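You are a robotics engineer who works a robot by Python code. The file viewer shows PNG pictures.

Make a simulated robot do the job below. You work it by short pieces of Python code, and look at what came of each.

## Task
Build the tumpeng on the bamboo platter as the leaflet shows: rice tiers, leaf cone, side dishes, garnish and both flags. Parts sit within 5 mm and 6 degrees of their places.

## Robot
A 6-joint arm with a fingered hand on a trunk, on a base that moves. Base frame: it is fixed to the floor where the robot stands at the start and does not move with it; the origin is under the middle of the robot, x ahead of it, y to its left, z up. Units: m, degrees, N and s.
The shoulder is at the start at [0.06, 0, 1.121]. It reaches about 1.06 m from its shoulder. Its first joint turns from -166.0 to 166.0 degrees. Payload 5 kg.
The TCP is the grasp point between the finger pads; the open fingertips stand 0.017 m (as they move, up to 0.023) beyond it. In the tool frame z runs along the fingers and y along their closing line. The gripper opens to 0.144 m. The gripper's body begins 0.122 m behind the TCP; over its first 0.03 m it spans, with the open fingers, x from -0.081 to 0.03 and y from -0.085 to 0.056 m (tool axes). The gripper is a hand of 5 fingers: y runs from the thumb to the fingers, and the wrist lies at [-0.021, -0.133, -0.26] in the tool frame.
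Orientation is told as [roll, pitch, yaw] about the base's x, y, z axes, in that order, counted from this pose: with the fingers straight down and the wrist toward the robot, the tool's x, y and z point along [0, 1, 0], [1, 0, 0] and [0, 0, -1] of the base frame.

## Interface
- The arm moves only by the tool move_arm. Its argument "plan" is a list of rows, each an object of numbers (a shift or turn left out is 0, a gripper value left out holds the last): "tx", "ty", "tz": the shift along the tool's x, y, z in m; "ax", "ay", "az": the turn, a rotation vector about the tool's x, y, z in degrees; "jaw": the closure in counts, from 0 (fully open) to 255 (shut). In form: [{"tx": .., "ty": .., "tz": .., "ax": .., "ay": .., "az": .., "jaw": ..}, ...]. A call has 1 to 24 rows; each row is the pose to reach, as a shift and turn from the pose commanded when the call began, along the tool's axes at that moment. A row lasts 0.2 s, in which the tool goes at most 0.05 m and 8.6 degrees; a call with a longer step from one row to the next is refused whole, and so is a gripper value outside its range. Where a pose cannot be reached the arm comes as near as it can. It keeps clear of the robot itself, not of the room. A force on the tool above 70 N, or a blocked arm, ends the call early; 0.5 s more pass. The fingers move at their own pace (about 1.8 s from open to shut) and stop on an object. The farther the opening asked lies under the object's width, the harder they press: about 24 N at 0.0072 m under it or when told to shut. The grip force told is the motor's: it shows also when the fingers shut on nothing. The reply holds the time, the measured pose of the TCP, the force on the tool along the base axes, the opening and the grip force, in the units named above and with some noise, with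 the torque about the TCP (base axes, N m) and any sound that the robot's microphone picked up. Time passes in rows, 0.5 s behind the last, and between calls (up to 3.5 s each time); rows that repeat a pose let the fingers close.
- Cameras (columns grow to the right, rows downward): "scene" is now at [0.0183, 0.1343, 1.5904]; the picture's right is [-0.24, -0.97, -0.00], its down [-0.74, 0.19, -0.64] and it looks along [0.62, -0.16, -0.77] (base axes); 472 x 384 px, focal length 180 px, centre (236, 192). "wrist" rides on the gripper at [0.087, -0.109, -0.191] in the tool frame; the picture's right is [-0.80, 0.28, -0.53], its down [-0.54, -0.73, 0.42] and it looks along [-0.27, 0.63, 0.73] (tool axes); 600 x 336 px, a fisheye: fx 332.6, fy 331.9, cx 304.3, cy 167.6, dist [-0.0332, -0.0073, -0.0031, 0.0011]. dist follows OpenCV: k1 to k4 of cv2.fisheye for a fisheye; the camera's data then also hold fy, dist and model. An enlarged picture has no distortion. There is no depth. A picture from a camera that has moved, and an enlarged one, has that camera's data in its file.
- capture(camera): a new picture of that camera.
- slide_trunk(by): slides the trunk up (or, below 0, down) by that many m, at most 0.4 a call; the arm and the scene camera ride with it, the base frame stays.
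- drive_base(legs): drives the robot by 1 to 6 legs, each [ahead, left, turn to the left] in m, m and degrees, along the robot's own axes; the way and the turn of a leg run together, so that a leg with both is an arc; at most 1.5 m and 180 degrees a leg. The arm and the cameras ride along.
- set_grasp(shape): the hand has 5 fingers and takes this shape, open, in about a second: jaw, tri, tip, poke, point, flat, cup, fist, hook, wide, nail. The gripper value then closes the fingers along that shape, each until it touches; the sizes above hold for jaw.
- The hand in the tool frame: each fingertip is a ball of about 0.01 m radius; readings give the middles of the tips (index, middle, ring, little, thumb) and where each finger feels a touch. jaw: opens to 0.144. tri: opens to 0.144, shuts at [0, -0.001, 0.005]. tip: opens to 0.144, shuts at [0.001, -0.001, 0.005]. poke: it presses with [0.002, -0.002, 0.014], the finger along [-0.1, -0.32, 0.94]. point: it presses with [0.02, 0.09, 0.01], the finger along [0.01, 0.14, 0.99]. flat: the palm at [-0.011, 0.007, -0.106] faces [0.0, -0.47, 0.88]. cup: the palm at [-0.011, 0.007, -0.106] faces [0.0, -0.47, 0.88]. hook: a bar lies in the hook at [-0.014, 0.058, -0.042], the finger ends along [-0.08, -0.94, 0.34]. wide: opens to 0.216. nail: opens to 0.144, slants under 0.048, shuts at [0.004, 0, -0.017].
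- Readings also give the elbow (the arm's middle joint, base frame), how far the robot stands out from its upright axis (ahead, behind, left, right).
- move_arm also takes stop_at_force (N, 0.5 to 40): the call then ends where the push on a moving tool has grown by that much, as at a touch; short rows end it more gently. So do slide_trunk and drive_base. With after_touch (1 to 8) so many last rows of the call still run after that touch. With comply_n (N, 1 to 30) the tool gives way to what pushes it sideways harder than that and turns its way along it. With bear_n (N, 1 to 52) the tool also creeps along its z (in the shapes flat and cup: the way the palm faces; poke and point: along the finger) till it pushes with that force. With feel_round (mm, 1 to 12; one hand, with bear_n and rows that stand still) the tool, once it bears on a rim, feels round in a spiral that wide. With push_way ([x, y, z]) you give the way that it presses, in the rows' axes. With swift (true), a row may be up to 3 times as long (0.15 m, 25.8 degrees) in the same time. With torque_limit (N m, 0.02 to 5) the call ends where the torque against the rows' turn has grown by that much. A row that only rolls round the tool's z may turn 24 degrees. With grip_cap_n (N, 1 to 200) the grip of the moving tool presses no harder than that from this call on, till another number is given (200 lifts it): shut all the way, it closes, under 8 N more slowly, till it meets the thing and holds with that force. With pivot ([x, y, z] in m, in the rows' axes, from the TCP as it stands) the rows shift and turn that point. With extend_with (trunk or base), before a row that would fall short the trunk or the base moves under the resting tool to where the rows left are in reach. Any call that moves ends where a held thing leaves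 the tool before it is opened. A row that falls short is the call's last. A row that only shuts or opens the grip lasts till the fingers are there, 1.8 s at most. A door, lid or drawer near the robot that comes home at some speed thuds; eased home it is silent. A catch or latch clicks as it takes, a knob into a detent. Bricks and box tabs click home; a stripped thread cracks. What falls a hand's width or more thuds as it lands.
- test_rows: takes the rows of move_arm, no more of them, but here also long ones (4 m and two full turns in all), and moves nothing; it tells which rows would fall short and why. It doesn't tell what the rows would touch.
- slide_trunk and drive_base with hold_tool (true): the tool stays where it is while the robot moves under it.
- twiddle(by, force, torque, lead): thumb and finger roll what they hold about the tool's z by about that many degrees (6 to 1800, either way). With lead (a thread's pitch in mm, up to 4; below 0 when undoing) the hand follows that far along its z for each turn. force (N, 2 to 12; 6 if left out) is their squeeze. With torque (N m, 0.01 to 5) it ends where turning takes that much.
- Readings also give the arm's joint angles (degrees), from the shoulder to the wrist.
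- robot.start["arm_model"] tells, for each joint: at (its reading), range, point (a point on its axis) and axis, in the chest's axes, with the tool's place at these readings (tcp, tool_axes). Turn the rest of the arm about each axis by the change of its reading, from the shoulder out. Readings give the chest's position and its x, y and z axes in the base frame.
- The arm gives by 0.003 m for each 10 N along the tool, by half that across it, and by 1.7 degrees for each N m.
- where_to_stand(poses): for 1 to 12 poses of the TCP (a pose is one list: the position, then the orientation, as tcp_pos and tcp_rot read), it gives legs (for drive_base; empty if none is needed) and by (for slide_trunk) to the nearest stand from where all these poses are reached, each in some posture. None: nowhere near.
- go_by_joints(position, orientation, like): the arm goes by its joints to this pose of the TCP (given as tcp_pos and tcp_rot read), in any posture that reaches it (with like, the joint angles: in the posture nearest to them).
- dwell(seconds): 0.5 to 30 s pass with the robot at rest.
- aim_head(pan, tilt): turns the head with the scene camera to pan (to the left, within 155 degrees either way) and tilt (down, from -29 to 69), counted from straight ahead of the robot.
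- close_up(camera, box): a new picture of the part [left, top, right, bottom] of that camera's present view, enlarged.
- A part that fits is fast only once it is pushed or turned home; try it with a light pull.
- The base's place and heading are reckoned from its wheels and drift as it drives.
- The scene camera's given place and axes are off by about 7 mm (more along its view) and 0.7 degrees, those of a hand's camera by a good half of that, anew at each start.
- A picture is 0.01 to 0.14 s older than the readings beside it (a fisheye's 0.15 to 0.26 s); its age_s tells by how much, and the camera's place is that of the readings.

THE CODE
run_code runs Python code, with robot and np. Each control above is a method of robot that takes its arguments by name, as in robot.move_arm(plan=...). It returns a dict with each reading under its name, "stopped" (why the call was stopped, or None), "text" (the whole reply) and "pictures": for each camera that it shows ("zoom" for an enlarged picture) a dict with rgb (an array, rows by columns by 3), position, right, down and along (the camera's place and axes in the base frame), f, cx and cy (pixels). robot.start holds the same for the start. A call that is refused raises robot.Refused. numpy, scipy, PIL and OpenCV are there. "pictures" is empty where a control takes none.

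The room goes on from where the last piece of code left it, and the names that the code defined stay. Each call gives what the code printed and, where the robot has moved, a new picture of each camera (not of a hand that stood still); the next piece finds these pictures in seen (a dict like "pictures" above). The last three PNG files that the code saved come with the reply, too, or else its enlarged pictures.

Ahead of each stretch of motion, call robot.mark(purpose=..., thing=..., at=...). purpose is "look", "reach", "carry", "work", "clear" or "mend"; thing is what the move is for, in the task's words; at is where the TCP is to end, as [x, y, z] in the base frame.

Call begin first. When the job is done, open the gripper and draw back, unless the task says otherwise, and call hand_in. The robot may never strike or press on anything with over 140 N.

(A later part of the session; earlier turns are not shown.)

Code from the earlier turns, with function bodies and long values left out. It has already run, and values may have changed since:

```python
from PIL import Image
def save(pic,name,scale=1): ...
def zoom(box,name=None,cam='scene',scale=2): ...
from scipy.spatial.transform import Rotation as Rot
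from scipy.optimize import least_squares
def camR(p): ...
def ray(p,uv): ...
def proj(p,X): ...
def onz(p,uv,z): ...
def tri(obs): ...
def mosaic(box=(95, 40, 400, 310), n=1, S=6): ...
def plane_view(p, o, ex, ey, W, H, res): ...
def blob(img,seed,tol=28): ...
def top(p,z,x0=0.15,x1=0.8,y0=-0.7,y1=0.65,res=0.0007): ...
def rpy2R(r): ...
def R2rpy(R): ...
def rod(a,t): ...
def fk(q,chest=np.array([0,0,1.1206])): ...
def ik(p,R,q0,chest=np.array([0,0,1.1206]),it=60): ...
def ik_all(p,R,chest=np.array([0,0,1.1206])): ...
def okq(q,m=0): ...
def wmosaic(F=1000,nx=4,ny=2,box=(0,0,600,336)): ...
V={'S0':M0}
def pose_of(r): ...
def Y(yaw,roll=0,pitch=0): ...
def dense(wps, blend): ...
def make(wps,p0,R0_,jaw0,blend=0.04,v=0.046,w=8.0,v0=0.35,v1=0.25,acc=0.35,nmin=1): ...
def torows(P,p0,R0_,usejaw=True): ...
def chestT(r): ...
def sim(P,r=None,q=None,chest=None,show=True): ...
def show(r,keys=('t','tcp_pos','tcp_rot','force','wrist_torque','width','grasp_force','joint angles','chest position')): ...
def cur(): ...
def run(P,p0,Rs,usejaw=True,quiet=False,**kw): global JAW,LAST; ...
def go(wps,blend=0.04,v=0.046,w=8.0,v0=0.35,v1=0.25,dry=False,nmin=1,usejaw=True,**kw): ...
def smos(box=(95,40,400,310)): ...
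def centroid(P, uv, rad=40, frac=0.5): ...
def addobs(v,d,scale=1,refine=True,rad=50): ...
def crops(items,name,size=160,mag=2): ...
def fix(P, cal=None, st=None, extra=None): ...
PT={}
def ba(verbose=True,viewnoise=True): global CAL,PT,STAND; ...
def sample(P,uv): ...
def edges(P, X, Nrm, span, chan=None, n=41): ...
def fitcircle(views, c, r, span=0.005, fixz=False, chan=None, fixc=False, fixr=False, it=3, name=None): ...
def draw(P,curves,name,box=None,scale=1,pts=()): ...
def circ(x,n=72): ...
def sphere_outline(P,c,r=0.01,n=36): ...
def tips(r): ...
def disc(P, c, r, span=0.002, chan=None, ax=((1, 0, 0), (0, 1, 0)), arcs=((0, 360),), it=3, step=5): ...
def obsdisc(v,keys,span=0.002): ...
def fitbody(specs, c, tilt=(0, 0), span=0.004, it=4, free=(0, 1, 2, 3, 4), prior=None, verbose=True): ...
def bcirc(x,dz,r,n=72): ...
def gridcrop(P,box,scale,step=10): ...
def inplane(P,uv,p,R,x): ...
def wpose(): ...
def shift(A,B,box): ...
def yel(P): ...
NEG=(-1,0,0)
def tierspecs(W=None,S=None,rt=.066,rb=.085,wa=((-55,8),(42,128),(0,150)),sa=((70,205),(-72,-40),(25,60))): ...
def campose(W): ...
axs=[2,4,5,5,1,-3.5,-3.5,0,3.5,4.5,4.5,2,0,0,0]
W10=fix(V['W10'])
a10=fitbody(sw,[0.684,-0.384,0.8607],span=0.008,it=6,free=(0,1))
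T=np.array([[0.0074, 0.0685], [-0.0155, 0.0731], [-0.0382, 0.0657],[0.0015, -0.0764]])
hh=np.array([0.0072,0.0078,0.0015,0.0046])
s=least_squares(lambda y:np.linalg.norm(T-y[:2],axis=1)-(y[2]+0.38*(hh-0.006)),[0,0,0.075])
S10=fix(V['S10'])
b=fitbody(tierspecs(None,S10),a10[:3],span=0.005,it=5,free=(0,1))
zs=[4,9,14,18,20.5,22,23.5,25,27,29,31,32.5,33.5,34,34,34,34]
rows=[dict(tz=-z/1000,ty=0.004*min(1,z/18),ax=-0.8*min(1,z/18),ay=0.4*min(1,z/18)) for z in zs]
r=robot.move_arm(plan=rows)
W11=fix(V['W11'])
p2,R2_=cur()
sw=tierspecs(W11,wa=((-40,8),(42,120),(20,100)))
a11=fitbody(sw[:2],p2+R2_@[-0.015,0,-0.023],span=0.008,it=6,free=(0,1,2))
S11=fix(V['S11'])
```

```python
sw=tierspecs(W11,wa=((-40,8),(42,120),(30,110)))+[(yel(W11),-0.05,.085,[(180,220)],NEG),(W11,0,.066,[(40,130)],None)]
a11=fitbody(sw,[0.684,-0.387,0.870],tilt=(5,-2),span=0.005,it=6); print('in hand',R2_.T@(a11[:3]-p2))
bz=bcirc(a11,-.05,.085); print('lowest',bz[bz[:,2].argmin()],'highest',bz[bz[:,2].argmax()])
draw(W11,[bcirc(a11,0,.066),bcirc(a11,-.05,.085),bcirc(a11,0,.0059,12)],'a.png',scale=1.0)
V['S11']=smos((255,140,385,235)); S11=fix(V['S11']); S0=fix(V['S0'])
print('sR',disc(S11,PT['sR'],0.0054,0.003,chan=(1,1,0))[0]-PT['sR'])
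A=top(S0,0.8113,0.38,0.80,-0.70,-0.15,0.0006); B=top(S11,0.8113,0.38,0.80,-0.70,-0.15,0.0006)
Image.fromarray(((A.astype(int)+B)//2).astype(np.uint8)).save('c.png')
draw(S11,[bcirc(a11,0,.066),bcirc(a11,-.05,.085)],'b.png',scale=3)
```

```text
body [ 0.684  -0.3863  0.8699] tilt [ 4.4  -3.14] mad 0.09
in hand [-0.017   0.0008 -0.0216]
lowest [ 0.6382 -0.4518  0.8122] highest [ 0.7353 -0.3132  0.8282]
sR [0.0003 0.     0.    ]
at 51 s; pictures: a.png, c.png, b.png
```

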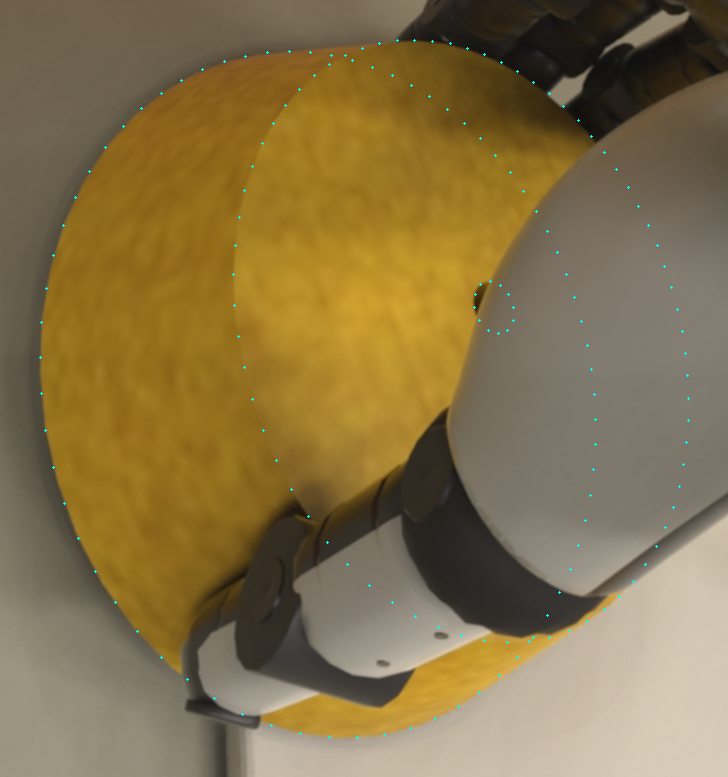

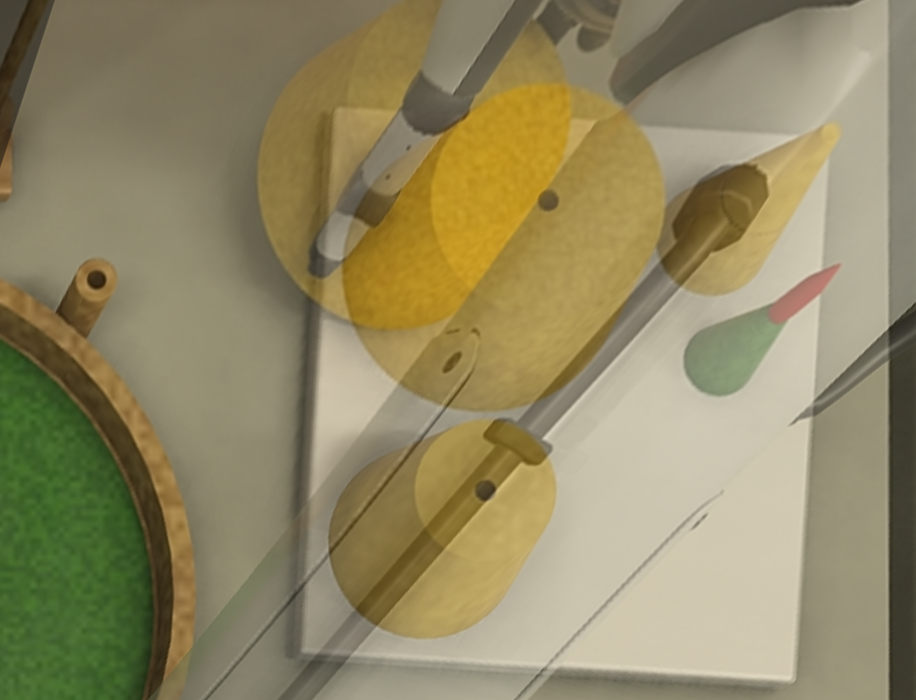

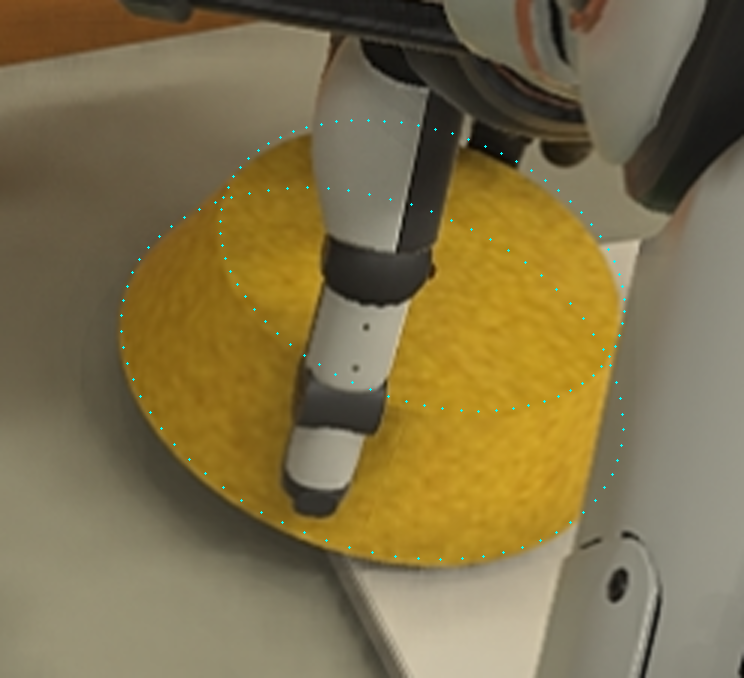

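```python
robot.mark(purpose='mend',thing='big rice tier',at=[0.689,-0.378,0.861])
rows=[dict(tz=z/1000,ax=0.8*min(1,z/12),ay=-0.4*min(1,z/12),jaw=255) for z in (2,5,8,11,13)]
rows+=[dict(tz=0.013,ax=0.8,ay=-0.4,jaw=55)]
for f in (0.15,0.45,0.75,0.95,1,1,1,1):
    rows.append(dict(tz=0.013-0.0235*f,tx=-0.007*f,ax=0.8,ay=-0.4,jaw=55+15*f))
r=robot.move_arm(plan=rows); LAST=r; JAW=70; print(r['text'])
V['W12']=wmosaic(nx=3,ny=2,box=(0,100,500,336)); W12=fix(V['W12'])
p2,R2_=cur()
sw=tierspecs(W12,wa=((-55,8),(42,128),(0,360)))
a12=fitbody(sw[:2],[0.685,-0.385,0.8607],span=0.008,it=6,free=(0,1)); a12=fitbody(sw,a12[:3],span=0.003); print('in hand',R2_.T@(a12[:3]-p2))
draw(W12,[bcirc(a12,0,.066),bcirc(a12,-.05,.085),bcirc(a12,0,.0059,12)],'a.png',scale=1.0)
```

```text
t: 55.5
tcp_pos: [0.6872, -0.3783, 0.863]
tcp_rot: [0.0, -0.3, -29.9]
force: [0.5, -0.5, 0.2]
mean force: [-0.03, -0.22, 0.31]
wrist_torque: [-0.01, 0.04, 0.04]
width: 0.1582
grasp_force: 0.1
shape: wide
fingertips: [[0.0095, 0.088, 0.0011], [-0.0155, 0.0897, 0.0021], [-0.0388, 0.089, -0.0032], [-0.0605, 0.0869, -0.0308], [-0.0001, -0.0889, -0.0015]]
joint angles: [33.4, 41.0, 0.0, 89.8, 7.0, 14.0, -16.5]
elbow: [0.2793, -0.1467, 1.3642]
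joints allow a turn about the tool's z of: [0.0, 0.0]
trunk travel left (down, up): [-0.53, 0.06]
robot x, y, heading: [-0.0009, 0.0021, 0.2]
stands out: [0.784, 0.319, 0.319, 0.488]
chest position: [0.001, -0.0007, 1.1202]
chest axes: [[1.0, 0.0, -0.0013], [0.0, 1.0, 0.0007], [0.0013, -0.0007, 1.0]]
head pan, tilt: [-14.1, 50.2]
body [ 0.6845 -0.3866  0.8607] tilt [0. 0.] mad 0.12
body [ 0.6851 -0.3868  0.8602] tilt [0.03 0.29] mad 0.07
in hand [-0.0084  0.0024  0.0028]
at 55 s; pictures: scene, wrist, a.png
```

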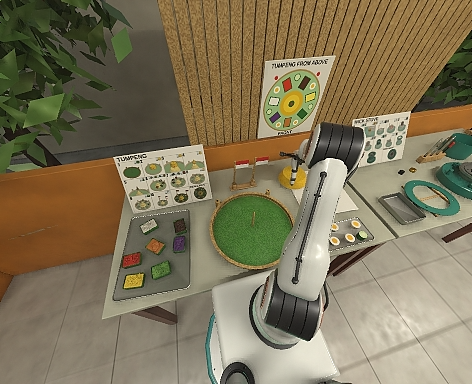

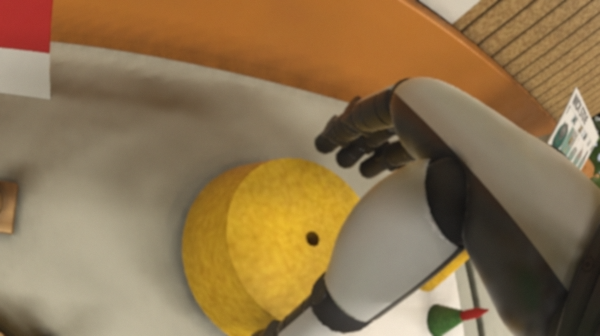

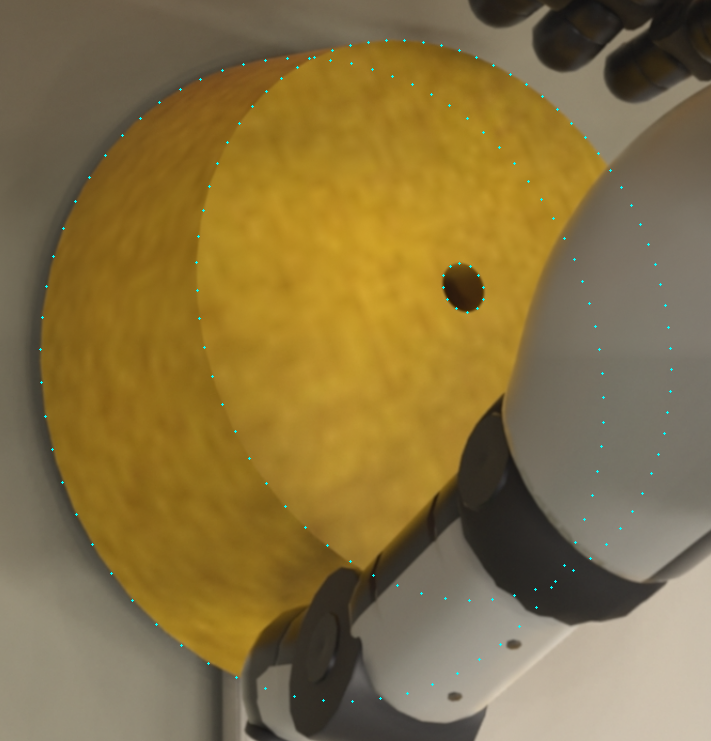

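```python
rows=[dict(tz=0.001,tx=-0.0008,jaw=78),dict(tz=0.002,tx=-0.0014,jaw=85)]+[dict(tz=0.002,tx=-0.0014,jaw=255)]*4
r=robot.move_arm(plan=rows); LAST=r; JAW=255; print(r['text'])
def tier_in_hand(name,guess,full=False,wa=((-50,8),(42,125),(20,110))):
    V[name]=wmosaic(nx=3,ny=2,box=(0,100,500,336)); W=fix(V[name]); p,R=cur(); yaw=R2rpy(R)[2]+30
    sw=tierspecs(W,wa=tuple((a+yaw,b+yaw) for a,b in wa))
    a=fitbody(sw[:2],p+R@np.array(guess),span=0.008,it=6,free=(0,1,2) if full else (0,1),verbose=False)
    if full: a=fitbody(sw+[(W,0,.066,[(40+yaw,130+yaw)],None)],a[:3],span=0.005,it=6)
    print('in hand',R.T@(a[:3]-p)); draw(W,[bcirc(a,0,.066),bcirc(a,-.05,.085),bcirc(a,0,.0059,12)],'a.png',scale=1.0); return a,W
a,W=tier_in_hand('W13',[-0.007,0,cur()[0][2]-0.8605])
```

```text
t: 57.8
tcp_pos: [0.6869, -0.3772, 0.8617]
tcp_rot: [0.0, -0.2, -29.9]
force: [-1.8, 2.6, 2.6]
mean force: [-1.25, 0.86, 1.85]
wrist_torque: [0.06, 0.02, 0.02]
width: 0.1284
grasp_force: 24.5
shape: wide
fingertips: [[0.0091, 0.0721, 0.0062], [-0.0162, 0.0733, 0.0057], [-0.0389, 0.066, 0.0016], [-0.0597, 0.0681, -0.0202], [0.0008, -0.0745, 0.0055]]
touch: [[0.0076, 0.0645, 0.0073], [-0.014, 0.0668, 0.0084], [-0.037, 0.0589, 0.004], -, [-0.0015, -0.068, 0.0068]]
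joint angles: [33.4, 41.2, 0.0, 89.7, 7.1, 14.0, -16.8]
elbow: [0.2777, -0.148, 1.361]
joints allow a turn about the tool's z of: [0.0, 0.0]
trunk travel left (down, up): [-0.53, 0.06]
robot x, y, heading: [-0.0009, 0.0021, 0.2]
stands out: [0.777, 0.319, 0.319, 0.478]
chest position: [0.0014, -0.0014, 1.119]
chest axes: [[1.0, 0.0, -0.001], [0.0, 1.0, 0.0005], [0.001, -0.0005, 1.0]]
head pan, tilt: [-14.1, 50.2]
in hand [-0.0081  0.0035  0.0012]
at 58 s; pictures: scene, wrist, a.png
```

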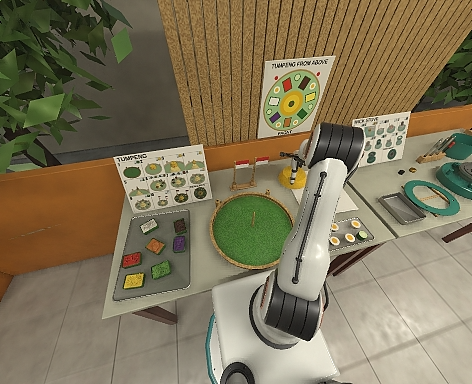

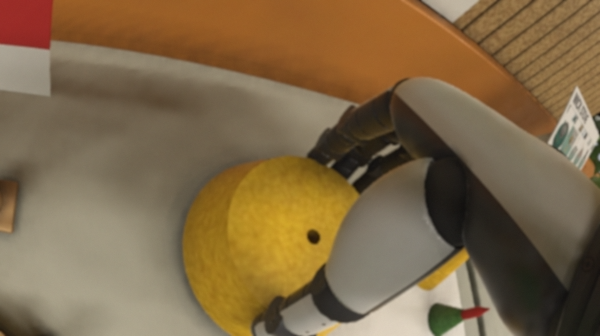

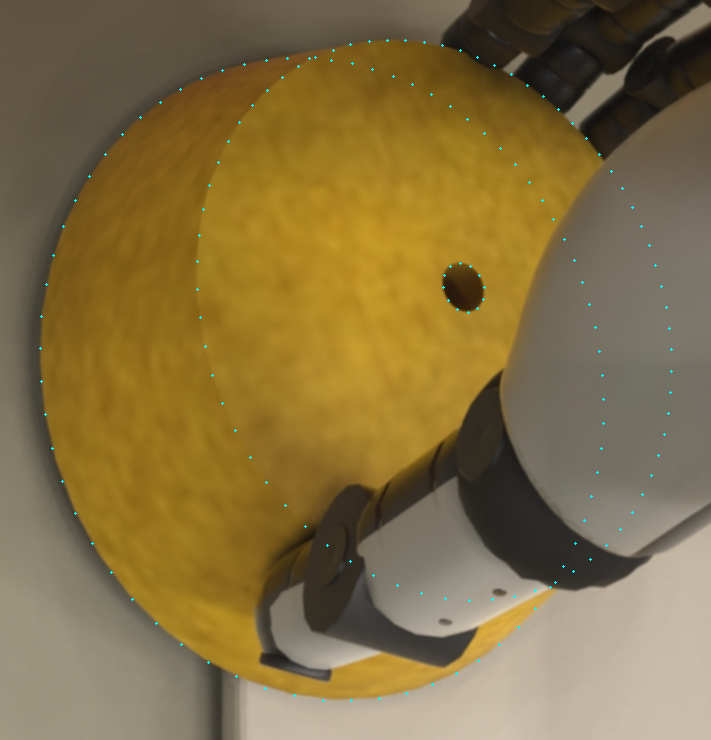

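```python
robot.mark(purpose='work',thing='big rice tier',at=[0.688,-0.378,0.835])
zs=[5,10,14,17,19,21,22.5,24,25.5,27,28.5,30,31.5,33,34,35,35,35,35]
axs=[0,0,2,4.5,4.5,0,-3.5,-3.5,0,4.5,4.5,0,-3.5,-3.5,0,4.5,4,0,0]
r=robot.move_arm(plan=[dict(tz=z/1000,ax=a,tx=-0.002*min(1,z/15),ty=-0.002*min(1,z/15)) for z,a in zip(zs,axs)]+[dict(tz=0.035,tx=-0.002,ty=-0.002)]*2); LAST=r; print(r['text'])
a,W=tier_in_hand('W14',[-0.008,0,cur()[0][2]-0.8605])
```

```text
t: 62.4
tcp_pos: [0.687, -0.3816, 0.8423]
tcp_rot: [0.2, -1.0, -30.1]
force: [-1.2, 1.3, 26.2]
mean force: [-0.64, 1.19, 26.77]
wrist_torque: [-0.02, 0.0, -0.07]
width: 0.1295
grasp_force: 23.9
shape: wide
fingertips: [[0.0087, 0.0756, 0.005], [-0.0182, 0.0768, 0.0048], [-0.0404, 0.0718, 0.0], [-0.0597, 0.0681, -0.0202], [0.0024, -0.0833, 0.003]]
touch: [[0.0067, 0.0693, 0.007], [-0.0155, 0.071, 0.0073], [-0.0371, 0.0647, 0.0033], -, [0.0006, -0.0767, 0.0055]]
joint angles: [33.7, 43.3, 0.0, 89.6, 11.7, 11.1, -19.8]
elbow: [0.2854, -0.151, 1.3532]
joints allow a turn about the tool's z of: [0.0, 0.0]
trunk travel left (down, up): [-0.53, 0.06]
robot x, y, heading: [-0.0007, 0.002, 0.2]
stands out: [0.778, 0.319, 0.319, 0.481]
chest position: [-0.0, 0.0002, 1.1207]
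chest axes: [[1.0, 0.0001, 0.0002], [-0.0001, 1.0, -0.0002], [-0.0002, 0.0002, 1.0]]
head pan, tilt: [-14.1, 50.2]
in hand [-0.0076  0.0005 -0.0182]
at 62 s; pictures: scene, wrist, a.png
```

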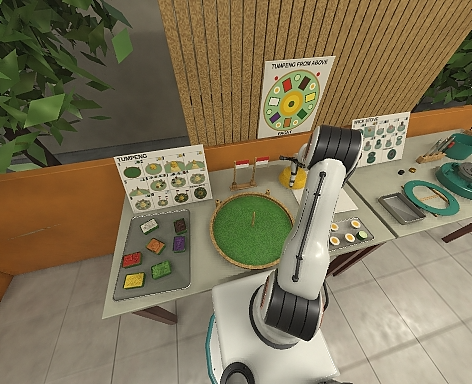

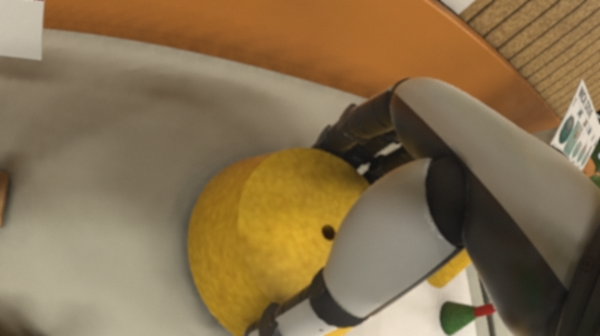

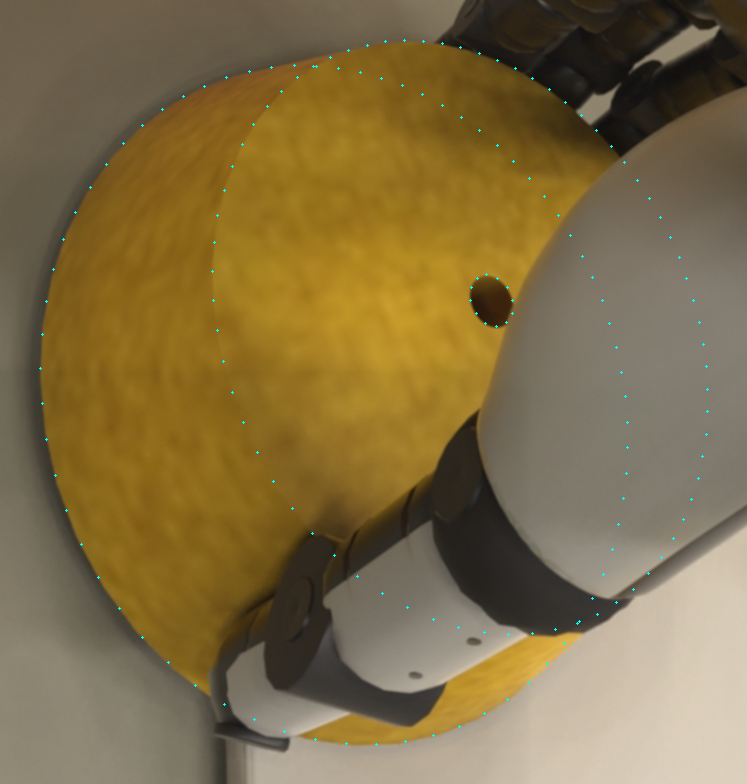

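```python
zs=[2,4,6,7.5,9,10,11,11,11]
axs=[-2,-3.5,-3.5,0,3.5,5,4.5,1,0]
r=robot.move_arm(plan=[dict(tz=z/1000,ax=a) for z,a in zip(zs,axs)]); LAST=r; show(r); print(r['fingertips'])
robot.mark(purpose='carry',thing='big rice tier',at=[0.44,-0.05,0.835])
zs=[4,9,14,18,20.5,22,23.5,25,27,29,31,32.5,33.5,34,34,34,34]
rows=[dict(tz=-z/1000,ty=0.004*min(1,z/18),ax=-0.6*min(1,z/18),ay=0.2*min(1,z/18)) for z in zs]
r=robot.move_arm(plan=rows); LAST=r; print(r['text'])
a,W=tier_in_hand('W15',[-0.008,0,-0.023],full=True)
bz=bcirc(a,-.05,.085); print('lowest',bz[bz[:,2].argmin()],'highest',bz[bz[:,2].argmax()])
```

```text
stopped: None | t=64.7 tcp_pos=[0.6882, -0.3822, 0.8354] tcp_rot=[-0.1, -1.1, -30.1] force=[-0.3, 2.8, 31.8] wrist_torque=[-0.02, 0.17, -0.02] width=0.1303 grasp_force=23.9 joint angles=[33.6, 44.1, 0.0, 89.6, 11.8, 9.8, -19.4] chest position=[-0.0003, 0.0005, 1.1207]
  > touch: [[0.0083, 0.0699, 0.0071], [-0.0163, 0.0722, 0.0076], [-0.038, 0.0652, 0.0022], -, [0.002, -0.0777, 0.0054]]
[[0.0091, 0.076, 0.0046], [-0.0178, 0.0784, 0.0042], [-0.0397, 0.0715, 0.0005], [-0.0597, 0.0681, -0.0202], [0.0041, -0.0865, 0.0021]]
t: 68.2
tcp_pos: [0.6875, -0.3818, 0.8453]
tcp_rot: [0.5, -0.4, -29.9]
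force: [0.4, 0.8, -3.0]
mean force: [0.0, -0.31, -2.49]
wrist_torque: [0.04, -0.06, 0.01]
width: 0.1314
grasp_force: 24.0
shape: wide
fingertips: [[0.0087, 0.0773, 0.0046], [-0.0179, 0.0788, 0.0047], [-0.0395, 0.0717, 0.0002], [-0.0597, 0.0681, -0.0202], [0.004, -0.0853, 0.0023]]
touch: [[0.0084, 0.0697, 0.0071], [-0.0159, 0.0727, 0.007], [-0.0384, 0.0651, 0.002], -, [0.0028, -0.078, 0.0052]]
joint angles: [33.8, 42.7, 0.0, 89.6, 11.7, 12.2, -20.4]
elbow: [0.2836, -0.1502, 1.354]
joints allow a turn about the tool's z of: [0.0, 0.0]
trunk travel left (down, up): [-0.53, 0.06]
robot x, y, heading: [-0.0009, 0.0021, 0.2]
stands out: [0.779, 0.319, 0.319, 0.481]
chest position: [0.0016, -0.0006, 1.1204]
chest axes: [[1.0, 0.0, -0.0018], [0.0, 1.0, 0.001], [0.0018, -0.001, 1.0]]
head pan, tilt: [-14.1, 50.2]
body [ 0.6834 -0.391   0.8697] tilt [ 1.76 -0.74] mad 0.10
in hand [-0.0098  0.0012 -0.0244]
lowest [ 0.6482 -0.4665  0.8169] highest [ 0.72   -0.3125  0.8225]
at 68 s; pictures: scene, wrist, a.png
```

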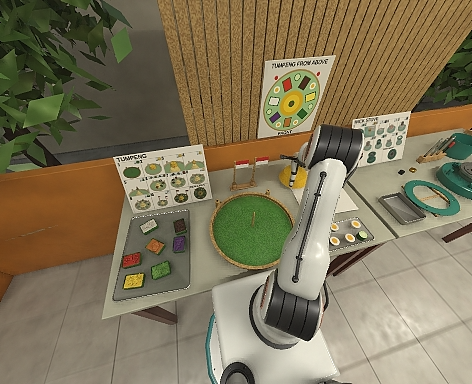

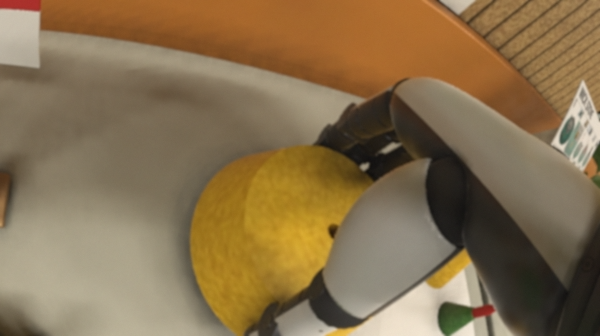

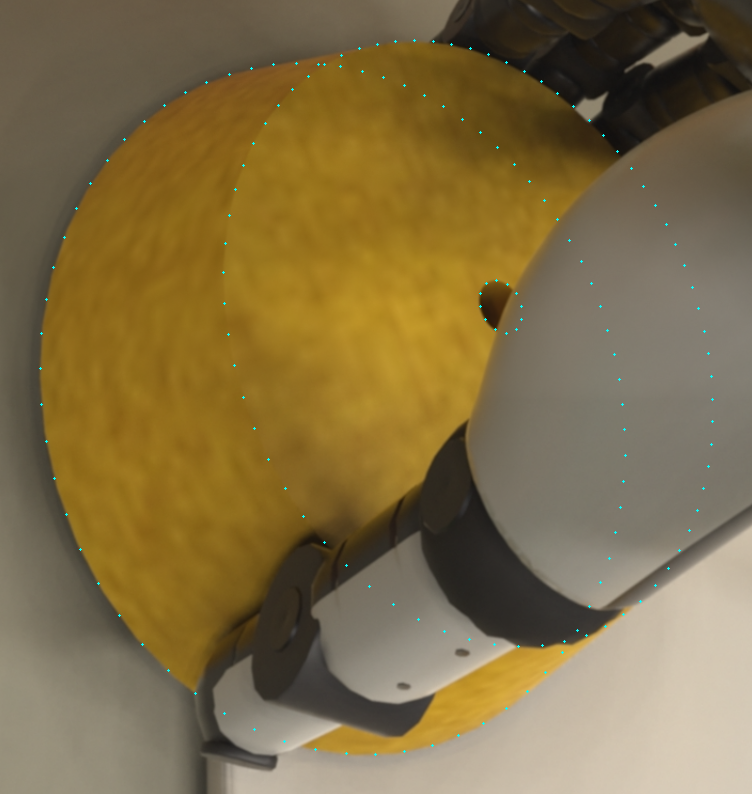

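```python
rows=[dict(tz=-z/1000) for z in (1,3.5,7.5,12.5,17.5,21.5,24,25,25,25,25)]
r=robot.move_arm(plan=rows); LAST=r; show(r); print(r['fingertips'])
a,W=tier_in_hand('W16',[-0.0098,0.001,-0.024],full=True)
```

```text
stopped: None | t=70.5 tcp_pos=[0.6884, -0.3807, 0.8735] tcp_rot=[0.5, -0.4, -29.9] force=[-0.6, 0.4, -9.0] wrist_torque=[0.06, -0.06, -0.01] width=0.1316 grasp_force=23.7 joint angles=[33.8, 40.2, 0.0, 89.5, 8.1, 15.2, -18.3] chest position=[0.0015, -0.0006, 1.1204]
  > touch: [[0.0081, 0.0705, 0.0065], [-0.0156, 0.0721, 0.0078], [-0.0382, 0.0646, 0.0029], -, [0.0021, -0.0775, 0.0048]]
[[0.0087, 0.0773, 0.0046], [-0.0179, 0.0788, 0.0047], [-0.0384, 0.0708, -0.0005], [-0.0597, 0.0681, -0.0202], [0.004, -0.0853, 0.0023]]
body [ 0.6821 -0.3902  0.8955] tilt [ 2.34 -1.1 ] mad 0.07
in hand [-0.0112 -0.0006 -0.0221]
at 71 s; pictures: scene, wrist, a.png
```

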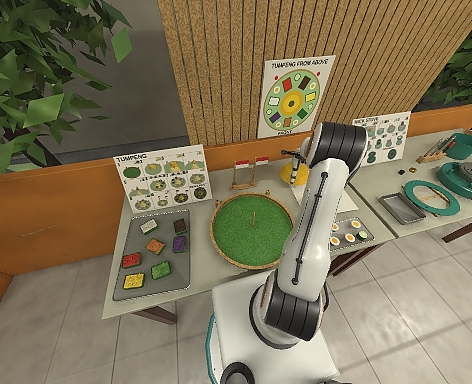

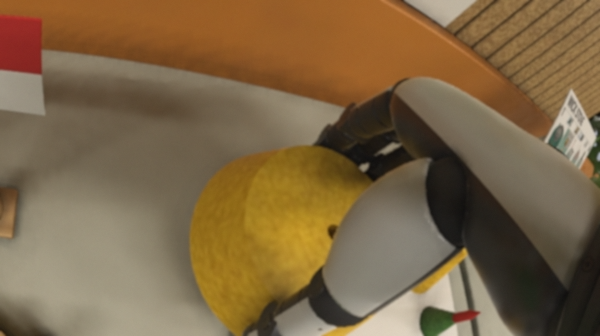

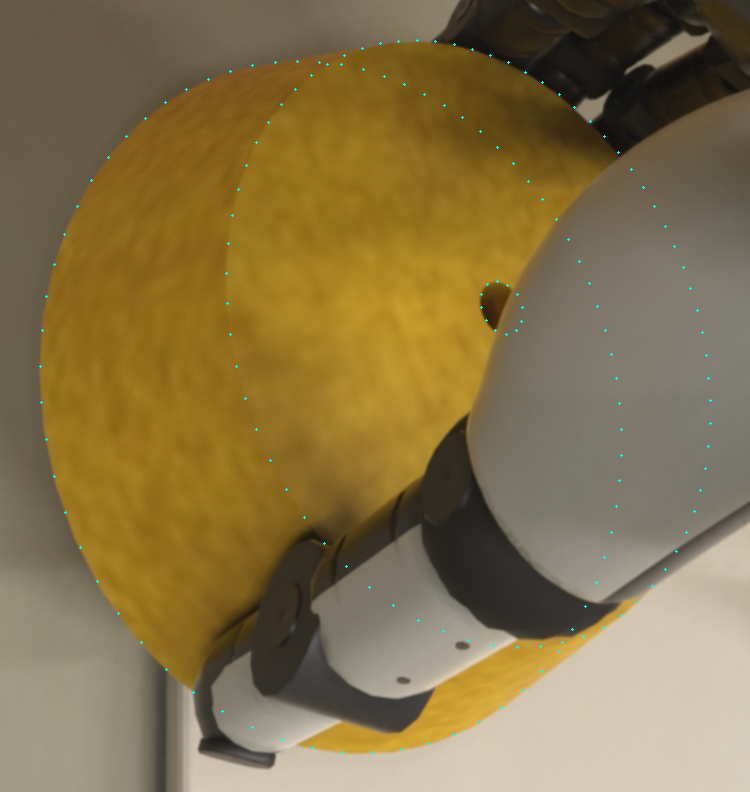

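```python
S0,W0,W1,W2=[fix(V[k]) for k in('S0','W0','W1','W2')]
sk=tri([(S0,(954.5,1033)),(W1,np.array((749,193))/0.7)]); print('skewer tip',sk)
sb=tri([(S0,(945,1116)),(W1,np.array((697,316))/0.7),(W0,np.array((508,96))/0.7)]); print('skewer base',sb)
ro=fitcircle([(S0,(-60,60)),(W1,(0,40)),(W1,(90,150))],[0.433,-0.05,0.828],0.2087,span=0.004,name='rim outer top')
mid=(PT['sL']+PT['sR'])/2; dS=PT['sL']-PT['sR']; rS=np.linalg.norm(dS)/2/np.sin(np.radians(40)); fw=np.array([dS[1],-dS[0],0]); fw/=np.linalg.norm(fw)
print('from sockets',mid-fw*rS*np.cos(np.radians(40)),rS,np.degrees(np.arctan2(fw[1],fw[0])))
# skewer's outline in both views
def rod_line(P,p_lo,p_hi,r=0.004,n=30):
    X=np.linspace(p_lo,p_hi,n); d=X.mean(0)-P['position']; N=np.cross(d,[0,0,1.]); N/=np.linalg.norm(N); NN=np.tile(N,(n,1))
    out=[]
    for sg in(1,-1):
        uv,g=edges(P,X+sg*r*NN,sg*NN,0.003,(-1,0.6,0)); dd=ray(P,uv); m=np.cross(N,[0,0,1.])
        Y_=P['position']+dd*((X.mean(0)-P['position'])@m/(dd@m))[:,None]; out.append(np.median((Y_-X)@N))
    return N,np.mean(out),(out[0]-out[1])/2
c=np.array([0.4325,-0.0505])
for zlo,zhi in((0.82,0.86),(0.88,0.92)):
    A_=[];b_=[]
    for P in(S0,W1):
        N,o,rr=rod_line(P,[*c,zlo],[*c,zhi]); A_.append(N[:2]);b_.append(o); print(N,o,rr)
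    print('axis',c+np.linalg.solve(A_,b_))
Image.fromarray(np.hstack([gridcrop(S0,(930,1015,980,1065),10),gridcrop(W1,(1040,255,1090,305),10)])).save('a.png')
```

```text
skewer tip (array([ 0.4325, -0.0497,  0.9325]), [np.float64(0.5), np.float64(0.5)])
skewer base (array([ 0.4328, -0.0504,  0.8118]), [np.float64(0.2), np.float64(0.4), np.float64(0.2)])
rim outer top [ 0.4339 -0.0495  0.8277  0.2089] mad mm 0.22 81
from sockets [ 0.4331 -0.0495  0.8494] 0.22054526243087824 0.07785536687014821
[-0.4048 -0.9144  0.    ] -0.0010608935773125557 0.0038743388053174566
[ 0.8424 -0.5389  0.    ] 0.0003168979020875464 0.003935791135497314
axis [ 0.4334 -0.0497]
[-0.4048 -0.9144  0.    ] -0.001016917790668285 0.003851520131639183
[ 0.8424 -0.5389  0.    ] 0.000405286910637358 0.004027685268210469
axis [ 0.4334 -0.0498]
at 71 s; pictures: a.png
```

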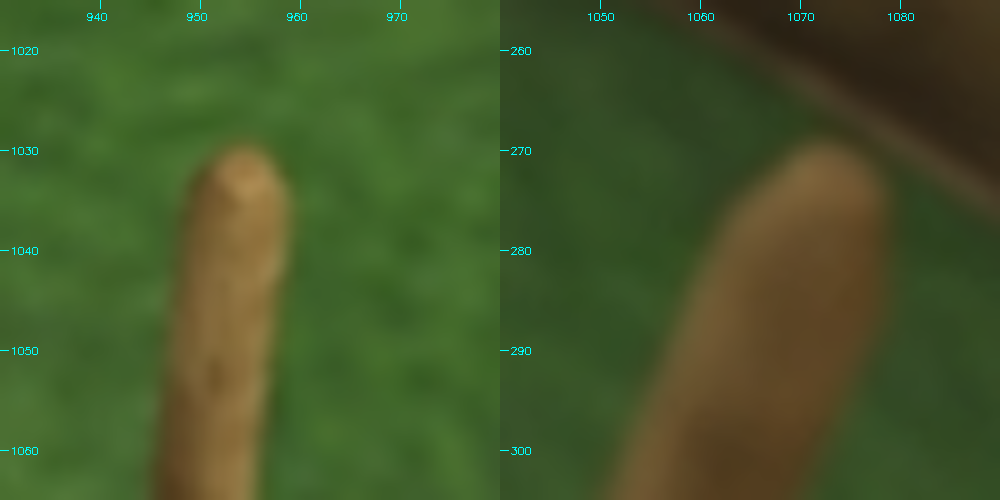

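```python
SK=np.array([0.4334,-0.0497]); ZF=0.8112; ZTIP=0.9335
def axis_of(a): return Rot.from_rotvec([a[3],a[4],0]).as_matrix()[:,2]
def level(Rt,ax_tool):
    # turn Rt least so that the held thing's axis stands upright
    u=Rt@ax_tool; v=np.cross(u,[0,0,1.]); return Rot.from_rotvec(v/max(np.linalg.norm(v),1e-9)*np.arcsin(np.linalg.norm(v))).as_matrix()@Rt
p0,Rs=cur()
axT=Rs.T@axis_of(a); botT=Rs.T@(a[:3]-0.05*axis_of(a)-p0); print(axT,botT)
axT2=Rot.from_euler('y',0.0,degrees=True).apply(axT); axT2=axT+[-0.015,0,0]; axT2/=np.linalg.norm(axT2)
Rt=level(Y(60),axT2); pt=np.r_[SK,ZTIP+0.016]-Rt@botT; print(pt,R2rpy(Rt))
robot.mark(purpose='carry',thing='big rice tier',at=pt.tolist())
wps=[(np.array([0.665,-0.385,0.975]),level(Y(-22),axT)),(np.array([0.53,-0.25,0.995]),level(Y(32),axT2)),(pt+[0,-0.02,0.012],level(Y(57),axT2)),(pt,Rt)]
P=make(wps,p0,Rs,255,blend=[0.07,0.12,0.02],v=0.036,w=6.0,v0=0.15,v1=0.1,acc=0.22); Q=sim(P)
X=np.array([p0]+[x[0] for x in P]); print(np.abs(np.diff(X,2,axis=0)).max(0)/0.04); print(X); print(Q.round(0)[:12])
```

```text
[-0.0362  0.0106 -0.9993] [-0.0093 -0.0011  0.0278]
[ 0.4245 -0.0436  0.9768] [-2.9346 -0.6097 60.0156]
rows 23 min [  29.   -5.    0.   90.    8.   15. -138.] max [ 42.  40.   0. 136.  35.  67. -18.] step [ 2.  4.  0.  4.  6.  4. 13.] end [  29.   -5.    0.  136.   29.   66. -138.] OK
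[0.1488 0.1748 0.3733]
[[ 0.6884 -0.3807  0.8735]
 [ 0.6869 -0.381   0.8799]
 [ 0.6837 -0.3816  0.8937]
 [ 0.6787 -0.3823  0.915 ]
 [ 0.6696 -0.3807  0.943 ]
 [ 0.6545 -0.3721  0.9681]
 [ 0.6394 -0.3593  0.9783]
 [ 0.6247 -0.3447  0.981 ]
 [ 0.6099 -0.3299  0.9832]
 [ 0.5952 -0.3152  0.9853]
 [ 0.5805 -0.3004  0.9875]
 [ 0.5651 -0.2841  0.9895]
 [ 0.5488 -0.2647  0.9911]
 [ 0.5311 -0.2415  0.9922]
 [ 0.5119 -0.2137  0.9928]
 [ 0.493  -0.1837  0.9926]
 [ 0.4753 -0.1534  0.9918]
 [ 0.4598 -0.1259  0.9909]
 [ 0.4465 -0.1024  0.9901]
 [ 0.4354 -0.0829  0.9895]
 [ 0.428  -0.0669  0.9873]
 [ 0.4251 -0.0547  0.9829]
 [ 0.4245 -0.0471  0.9789]
 [ 0.4245 -0.0436  0.9768]]
[[  34.   40.    0.   90.    8.   15.  -18.]
 [  34.   39.    0.   90.    9.   16.  -20.]
 [  34.   38.    0.   90.   10.   17.  -23.]
 [  35.   36.    0.   90.   11.   20.  -27.]
 [  36.   32.    0.   91.   13.   23.  -35.]
 [  37.   29.    0.   93.   19.   27.  -48.]
 [  38.   26.    0.   96.   25.   31.  -60.]
 [  39.   24.    0.   99.   30.   34.  -72.]
 [  40.   22.    0.  101.   33.   38.  -82.]
 [  40.   20.    0.  103.   35.   42.  -91.]
 [  41.   19.    0.  105.   35.   46.  -99.]
 [  42.   17.    0.  107.   35.   50. -106.]]
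at 71 s; pictures: none, as the robot has not moved
```

```python
r=run(P,p0,Rs,usejaw=False)
def settle():
    global LAST
    LAST=robot.dwell(seconds=0.5); return LAST
show(settle()); print(LAST['fingertips'])
p1,R1=cur()
V['W17']=wmosaic(); W=fix(V['W17']); yaw=90
sw=tierspecs(W,wa=((-50+yaw,8+yaw),(42+yaw,125+yaw),(20+yaw,110+yaw)))+[(W,0,.066,[(40+yaw,130+yaw)],None)]
a=fitbody(sw,p1+R1@[-0.0112,-0.0006,-0.0221],span=0.005,it=6); print('bottom',a[:3]-0.05*axis_of(a),'in hand',R1.T@(a[:3]-p1))
draw(W,[bcirc(a,0,.066),bcirc(a,-.05,.085),bcirc(a,0,.0059,12),circ([*SK,0.8277,0.2089],200)],'a.png',box=[0,0,2600,1600],scale=0.7)
V['S17']=smos((200,160,310,275)); S=fix(V['S17'])
draw(S,[bcirc(a,0,.066),bcirc(a,-.05,.085),bcirc(a,0,.0059,12),circ([*SK,0.8277,0.2089],200)],'b.png',box=[0,0,2600,1600],scale=2)
```

```text
stopped: None | t=75.6 tcp_pos=[0.4228, -0.0444, 0.9763] tcp_rot=[-2.9, -0.4, 59.9] force=[0.1, -0.9, -8.5] wrist_torque=[0.04, 0.05, 0.01] width=0.132 grasp_force=23.6 joint angles=[28.7, -4.9, 0.0, 136.0, 29.3, 65.4, -137.3] chest position=[0.0008, -0.0, 1.1201]
  > touch: [[0.008, 0.0694, 0.0072], [-0.016, 0.0713, 0.007], [-0.0369, 0.0641, 0.0028], -, [0.0018, -0.077, 0.0051]]
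stopped: None | t=76.1 tcp_pos=[0.4226, -0.0437, 0.9758] tcp_rot=[-3.2, -0.5, 60.4] force=[0.3, 0.8, -7.7] wrist_torque=[0.07, 0.05, -0.01] width=0.132 grasp_force=23.7 joint angles=[28.7, -5.0, 0.0, 136.1, 29.4, 65.5, -138.1] chest position=[0.0008, -0.0, 1.1201]
  > touch: [[0.008, 0.0697, 0.0077], [-0.0162, 0.072, 0.0074], [-0.0363, 0.0635, 0.0036], -, [0.0016, -0.0768, 0.0049]]
[[0.0085, 0.0765, 0.005], [-0.0179, 0.0788, 0.0047], [-0.0384, 0.0708, -0.0005], [-0.0597, 0.0681, -0.0202], [0.0033, -0.0845, 0.0029]]
body [ 0.4324 -0.0498  0.9976] tilt [0.58 1.16] mad 0.10
bottom [ 0.4314 -0.0492  0.9476] in hand [-0.0127 -0.0002 -0.0211]
at 76 s; pictures: scene, wrist, a.png, b.png
```

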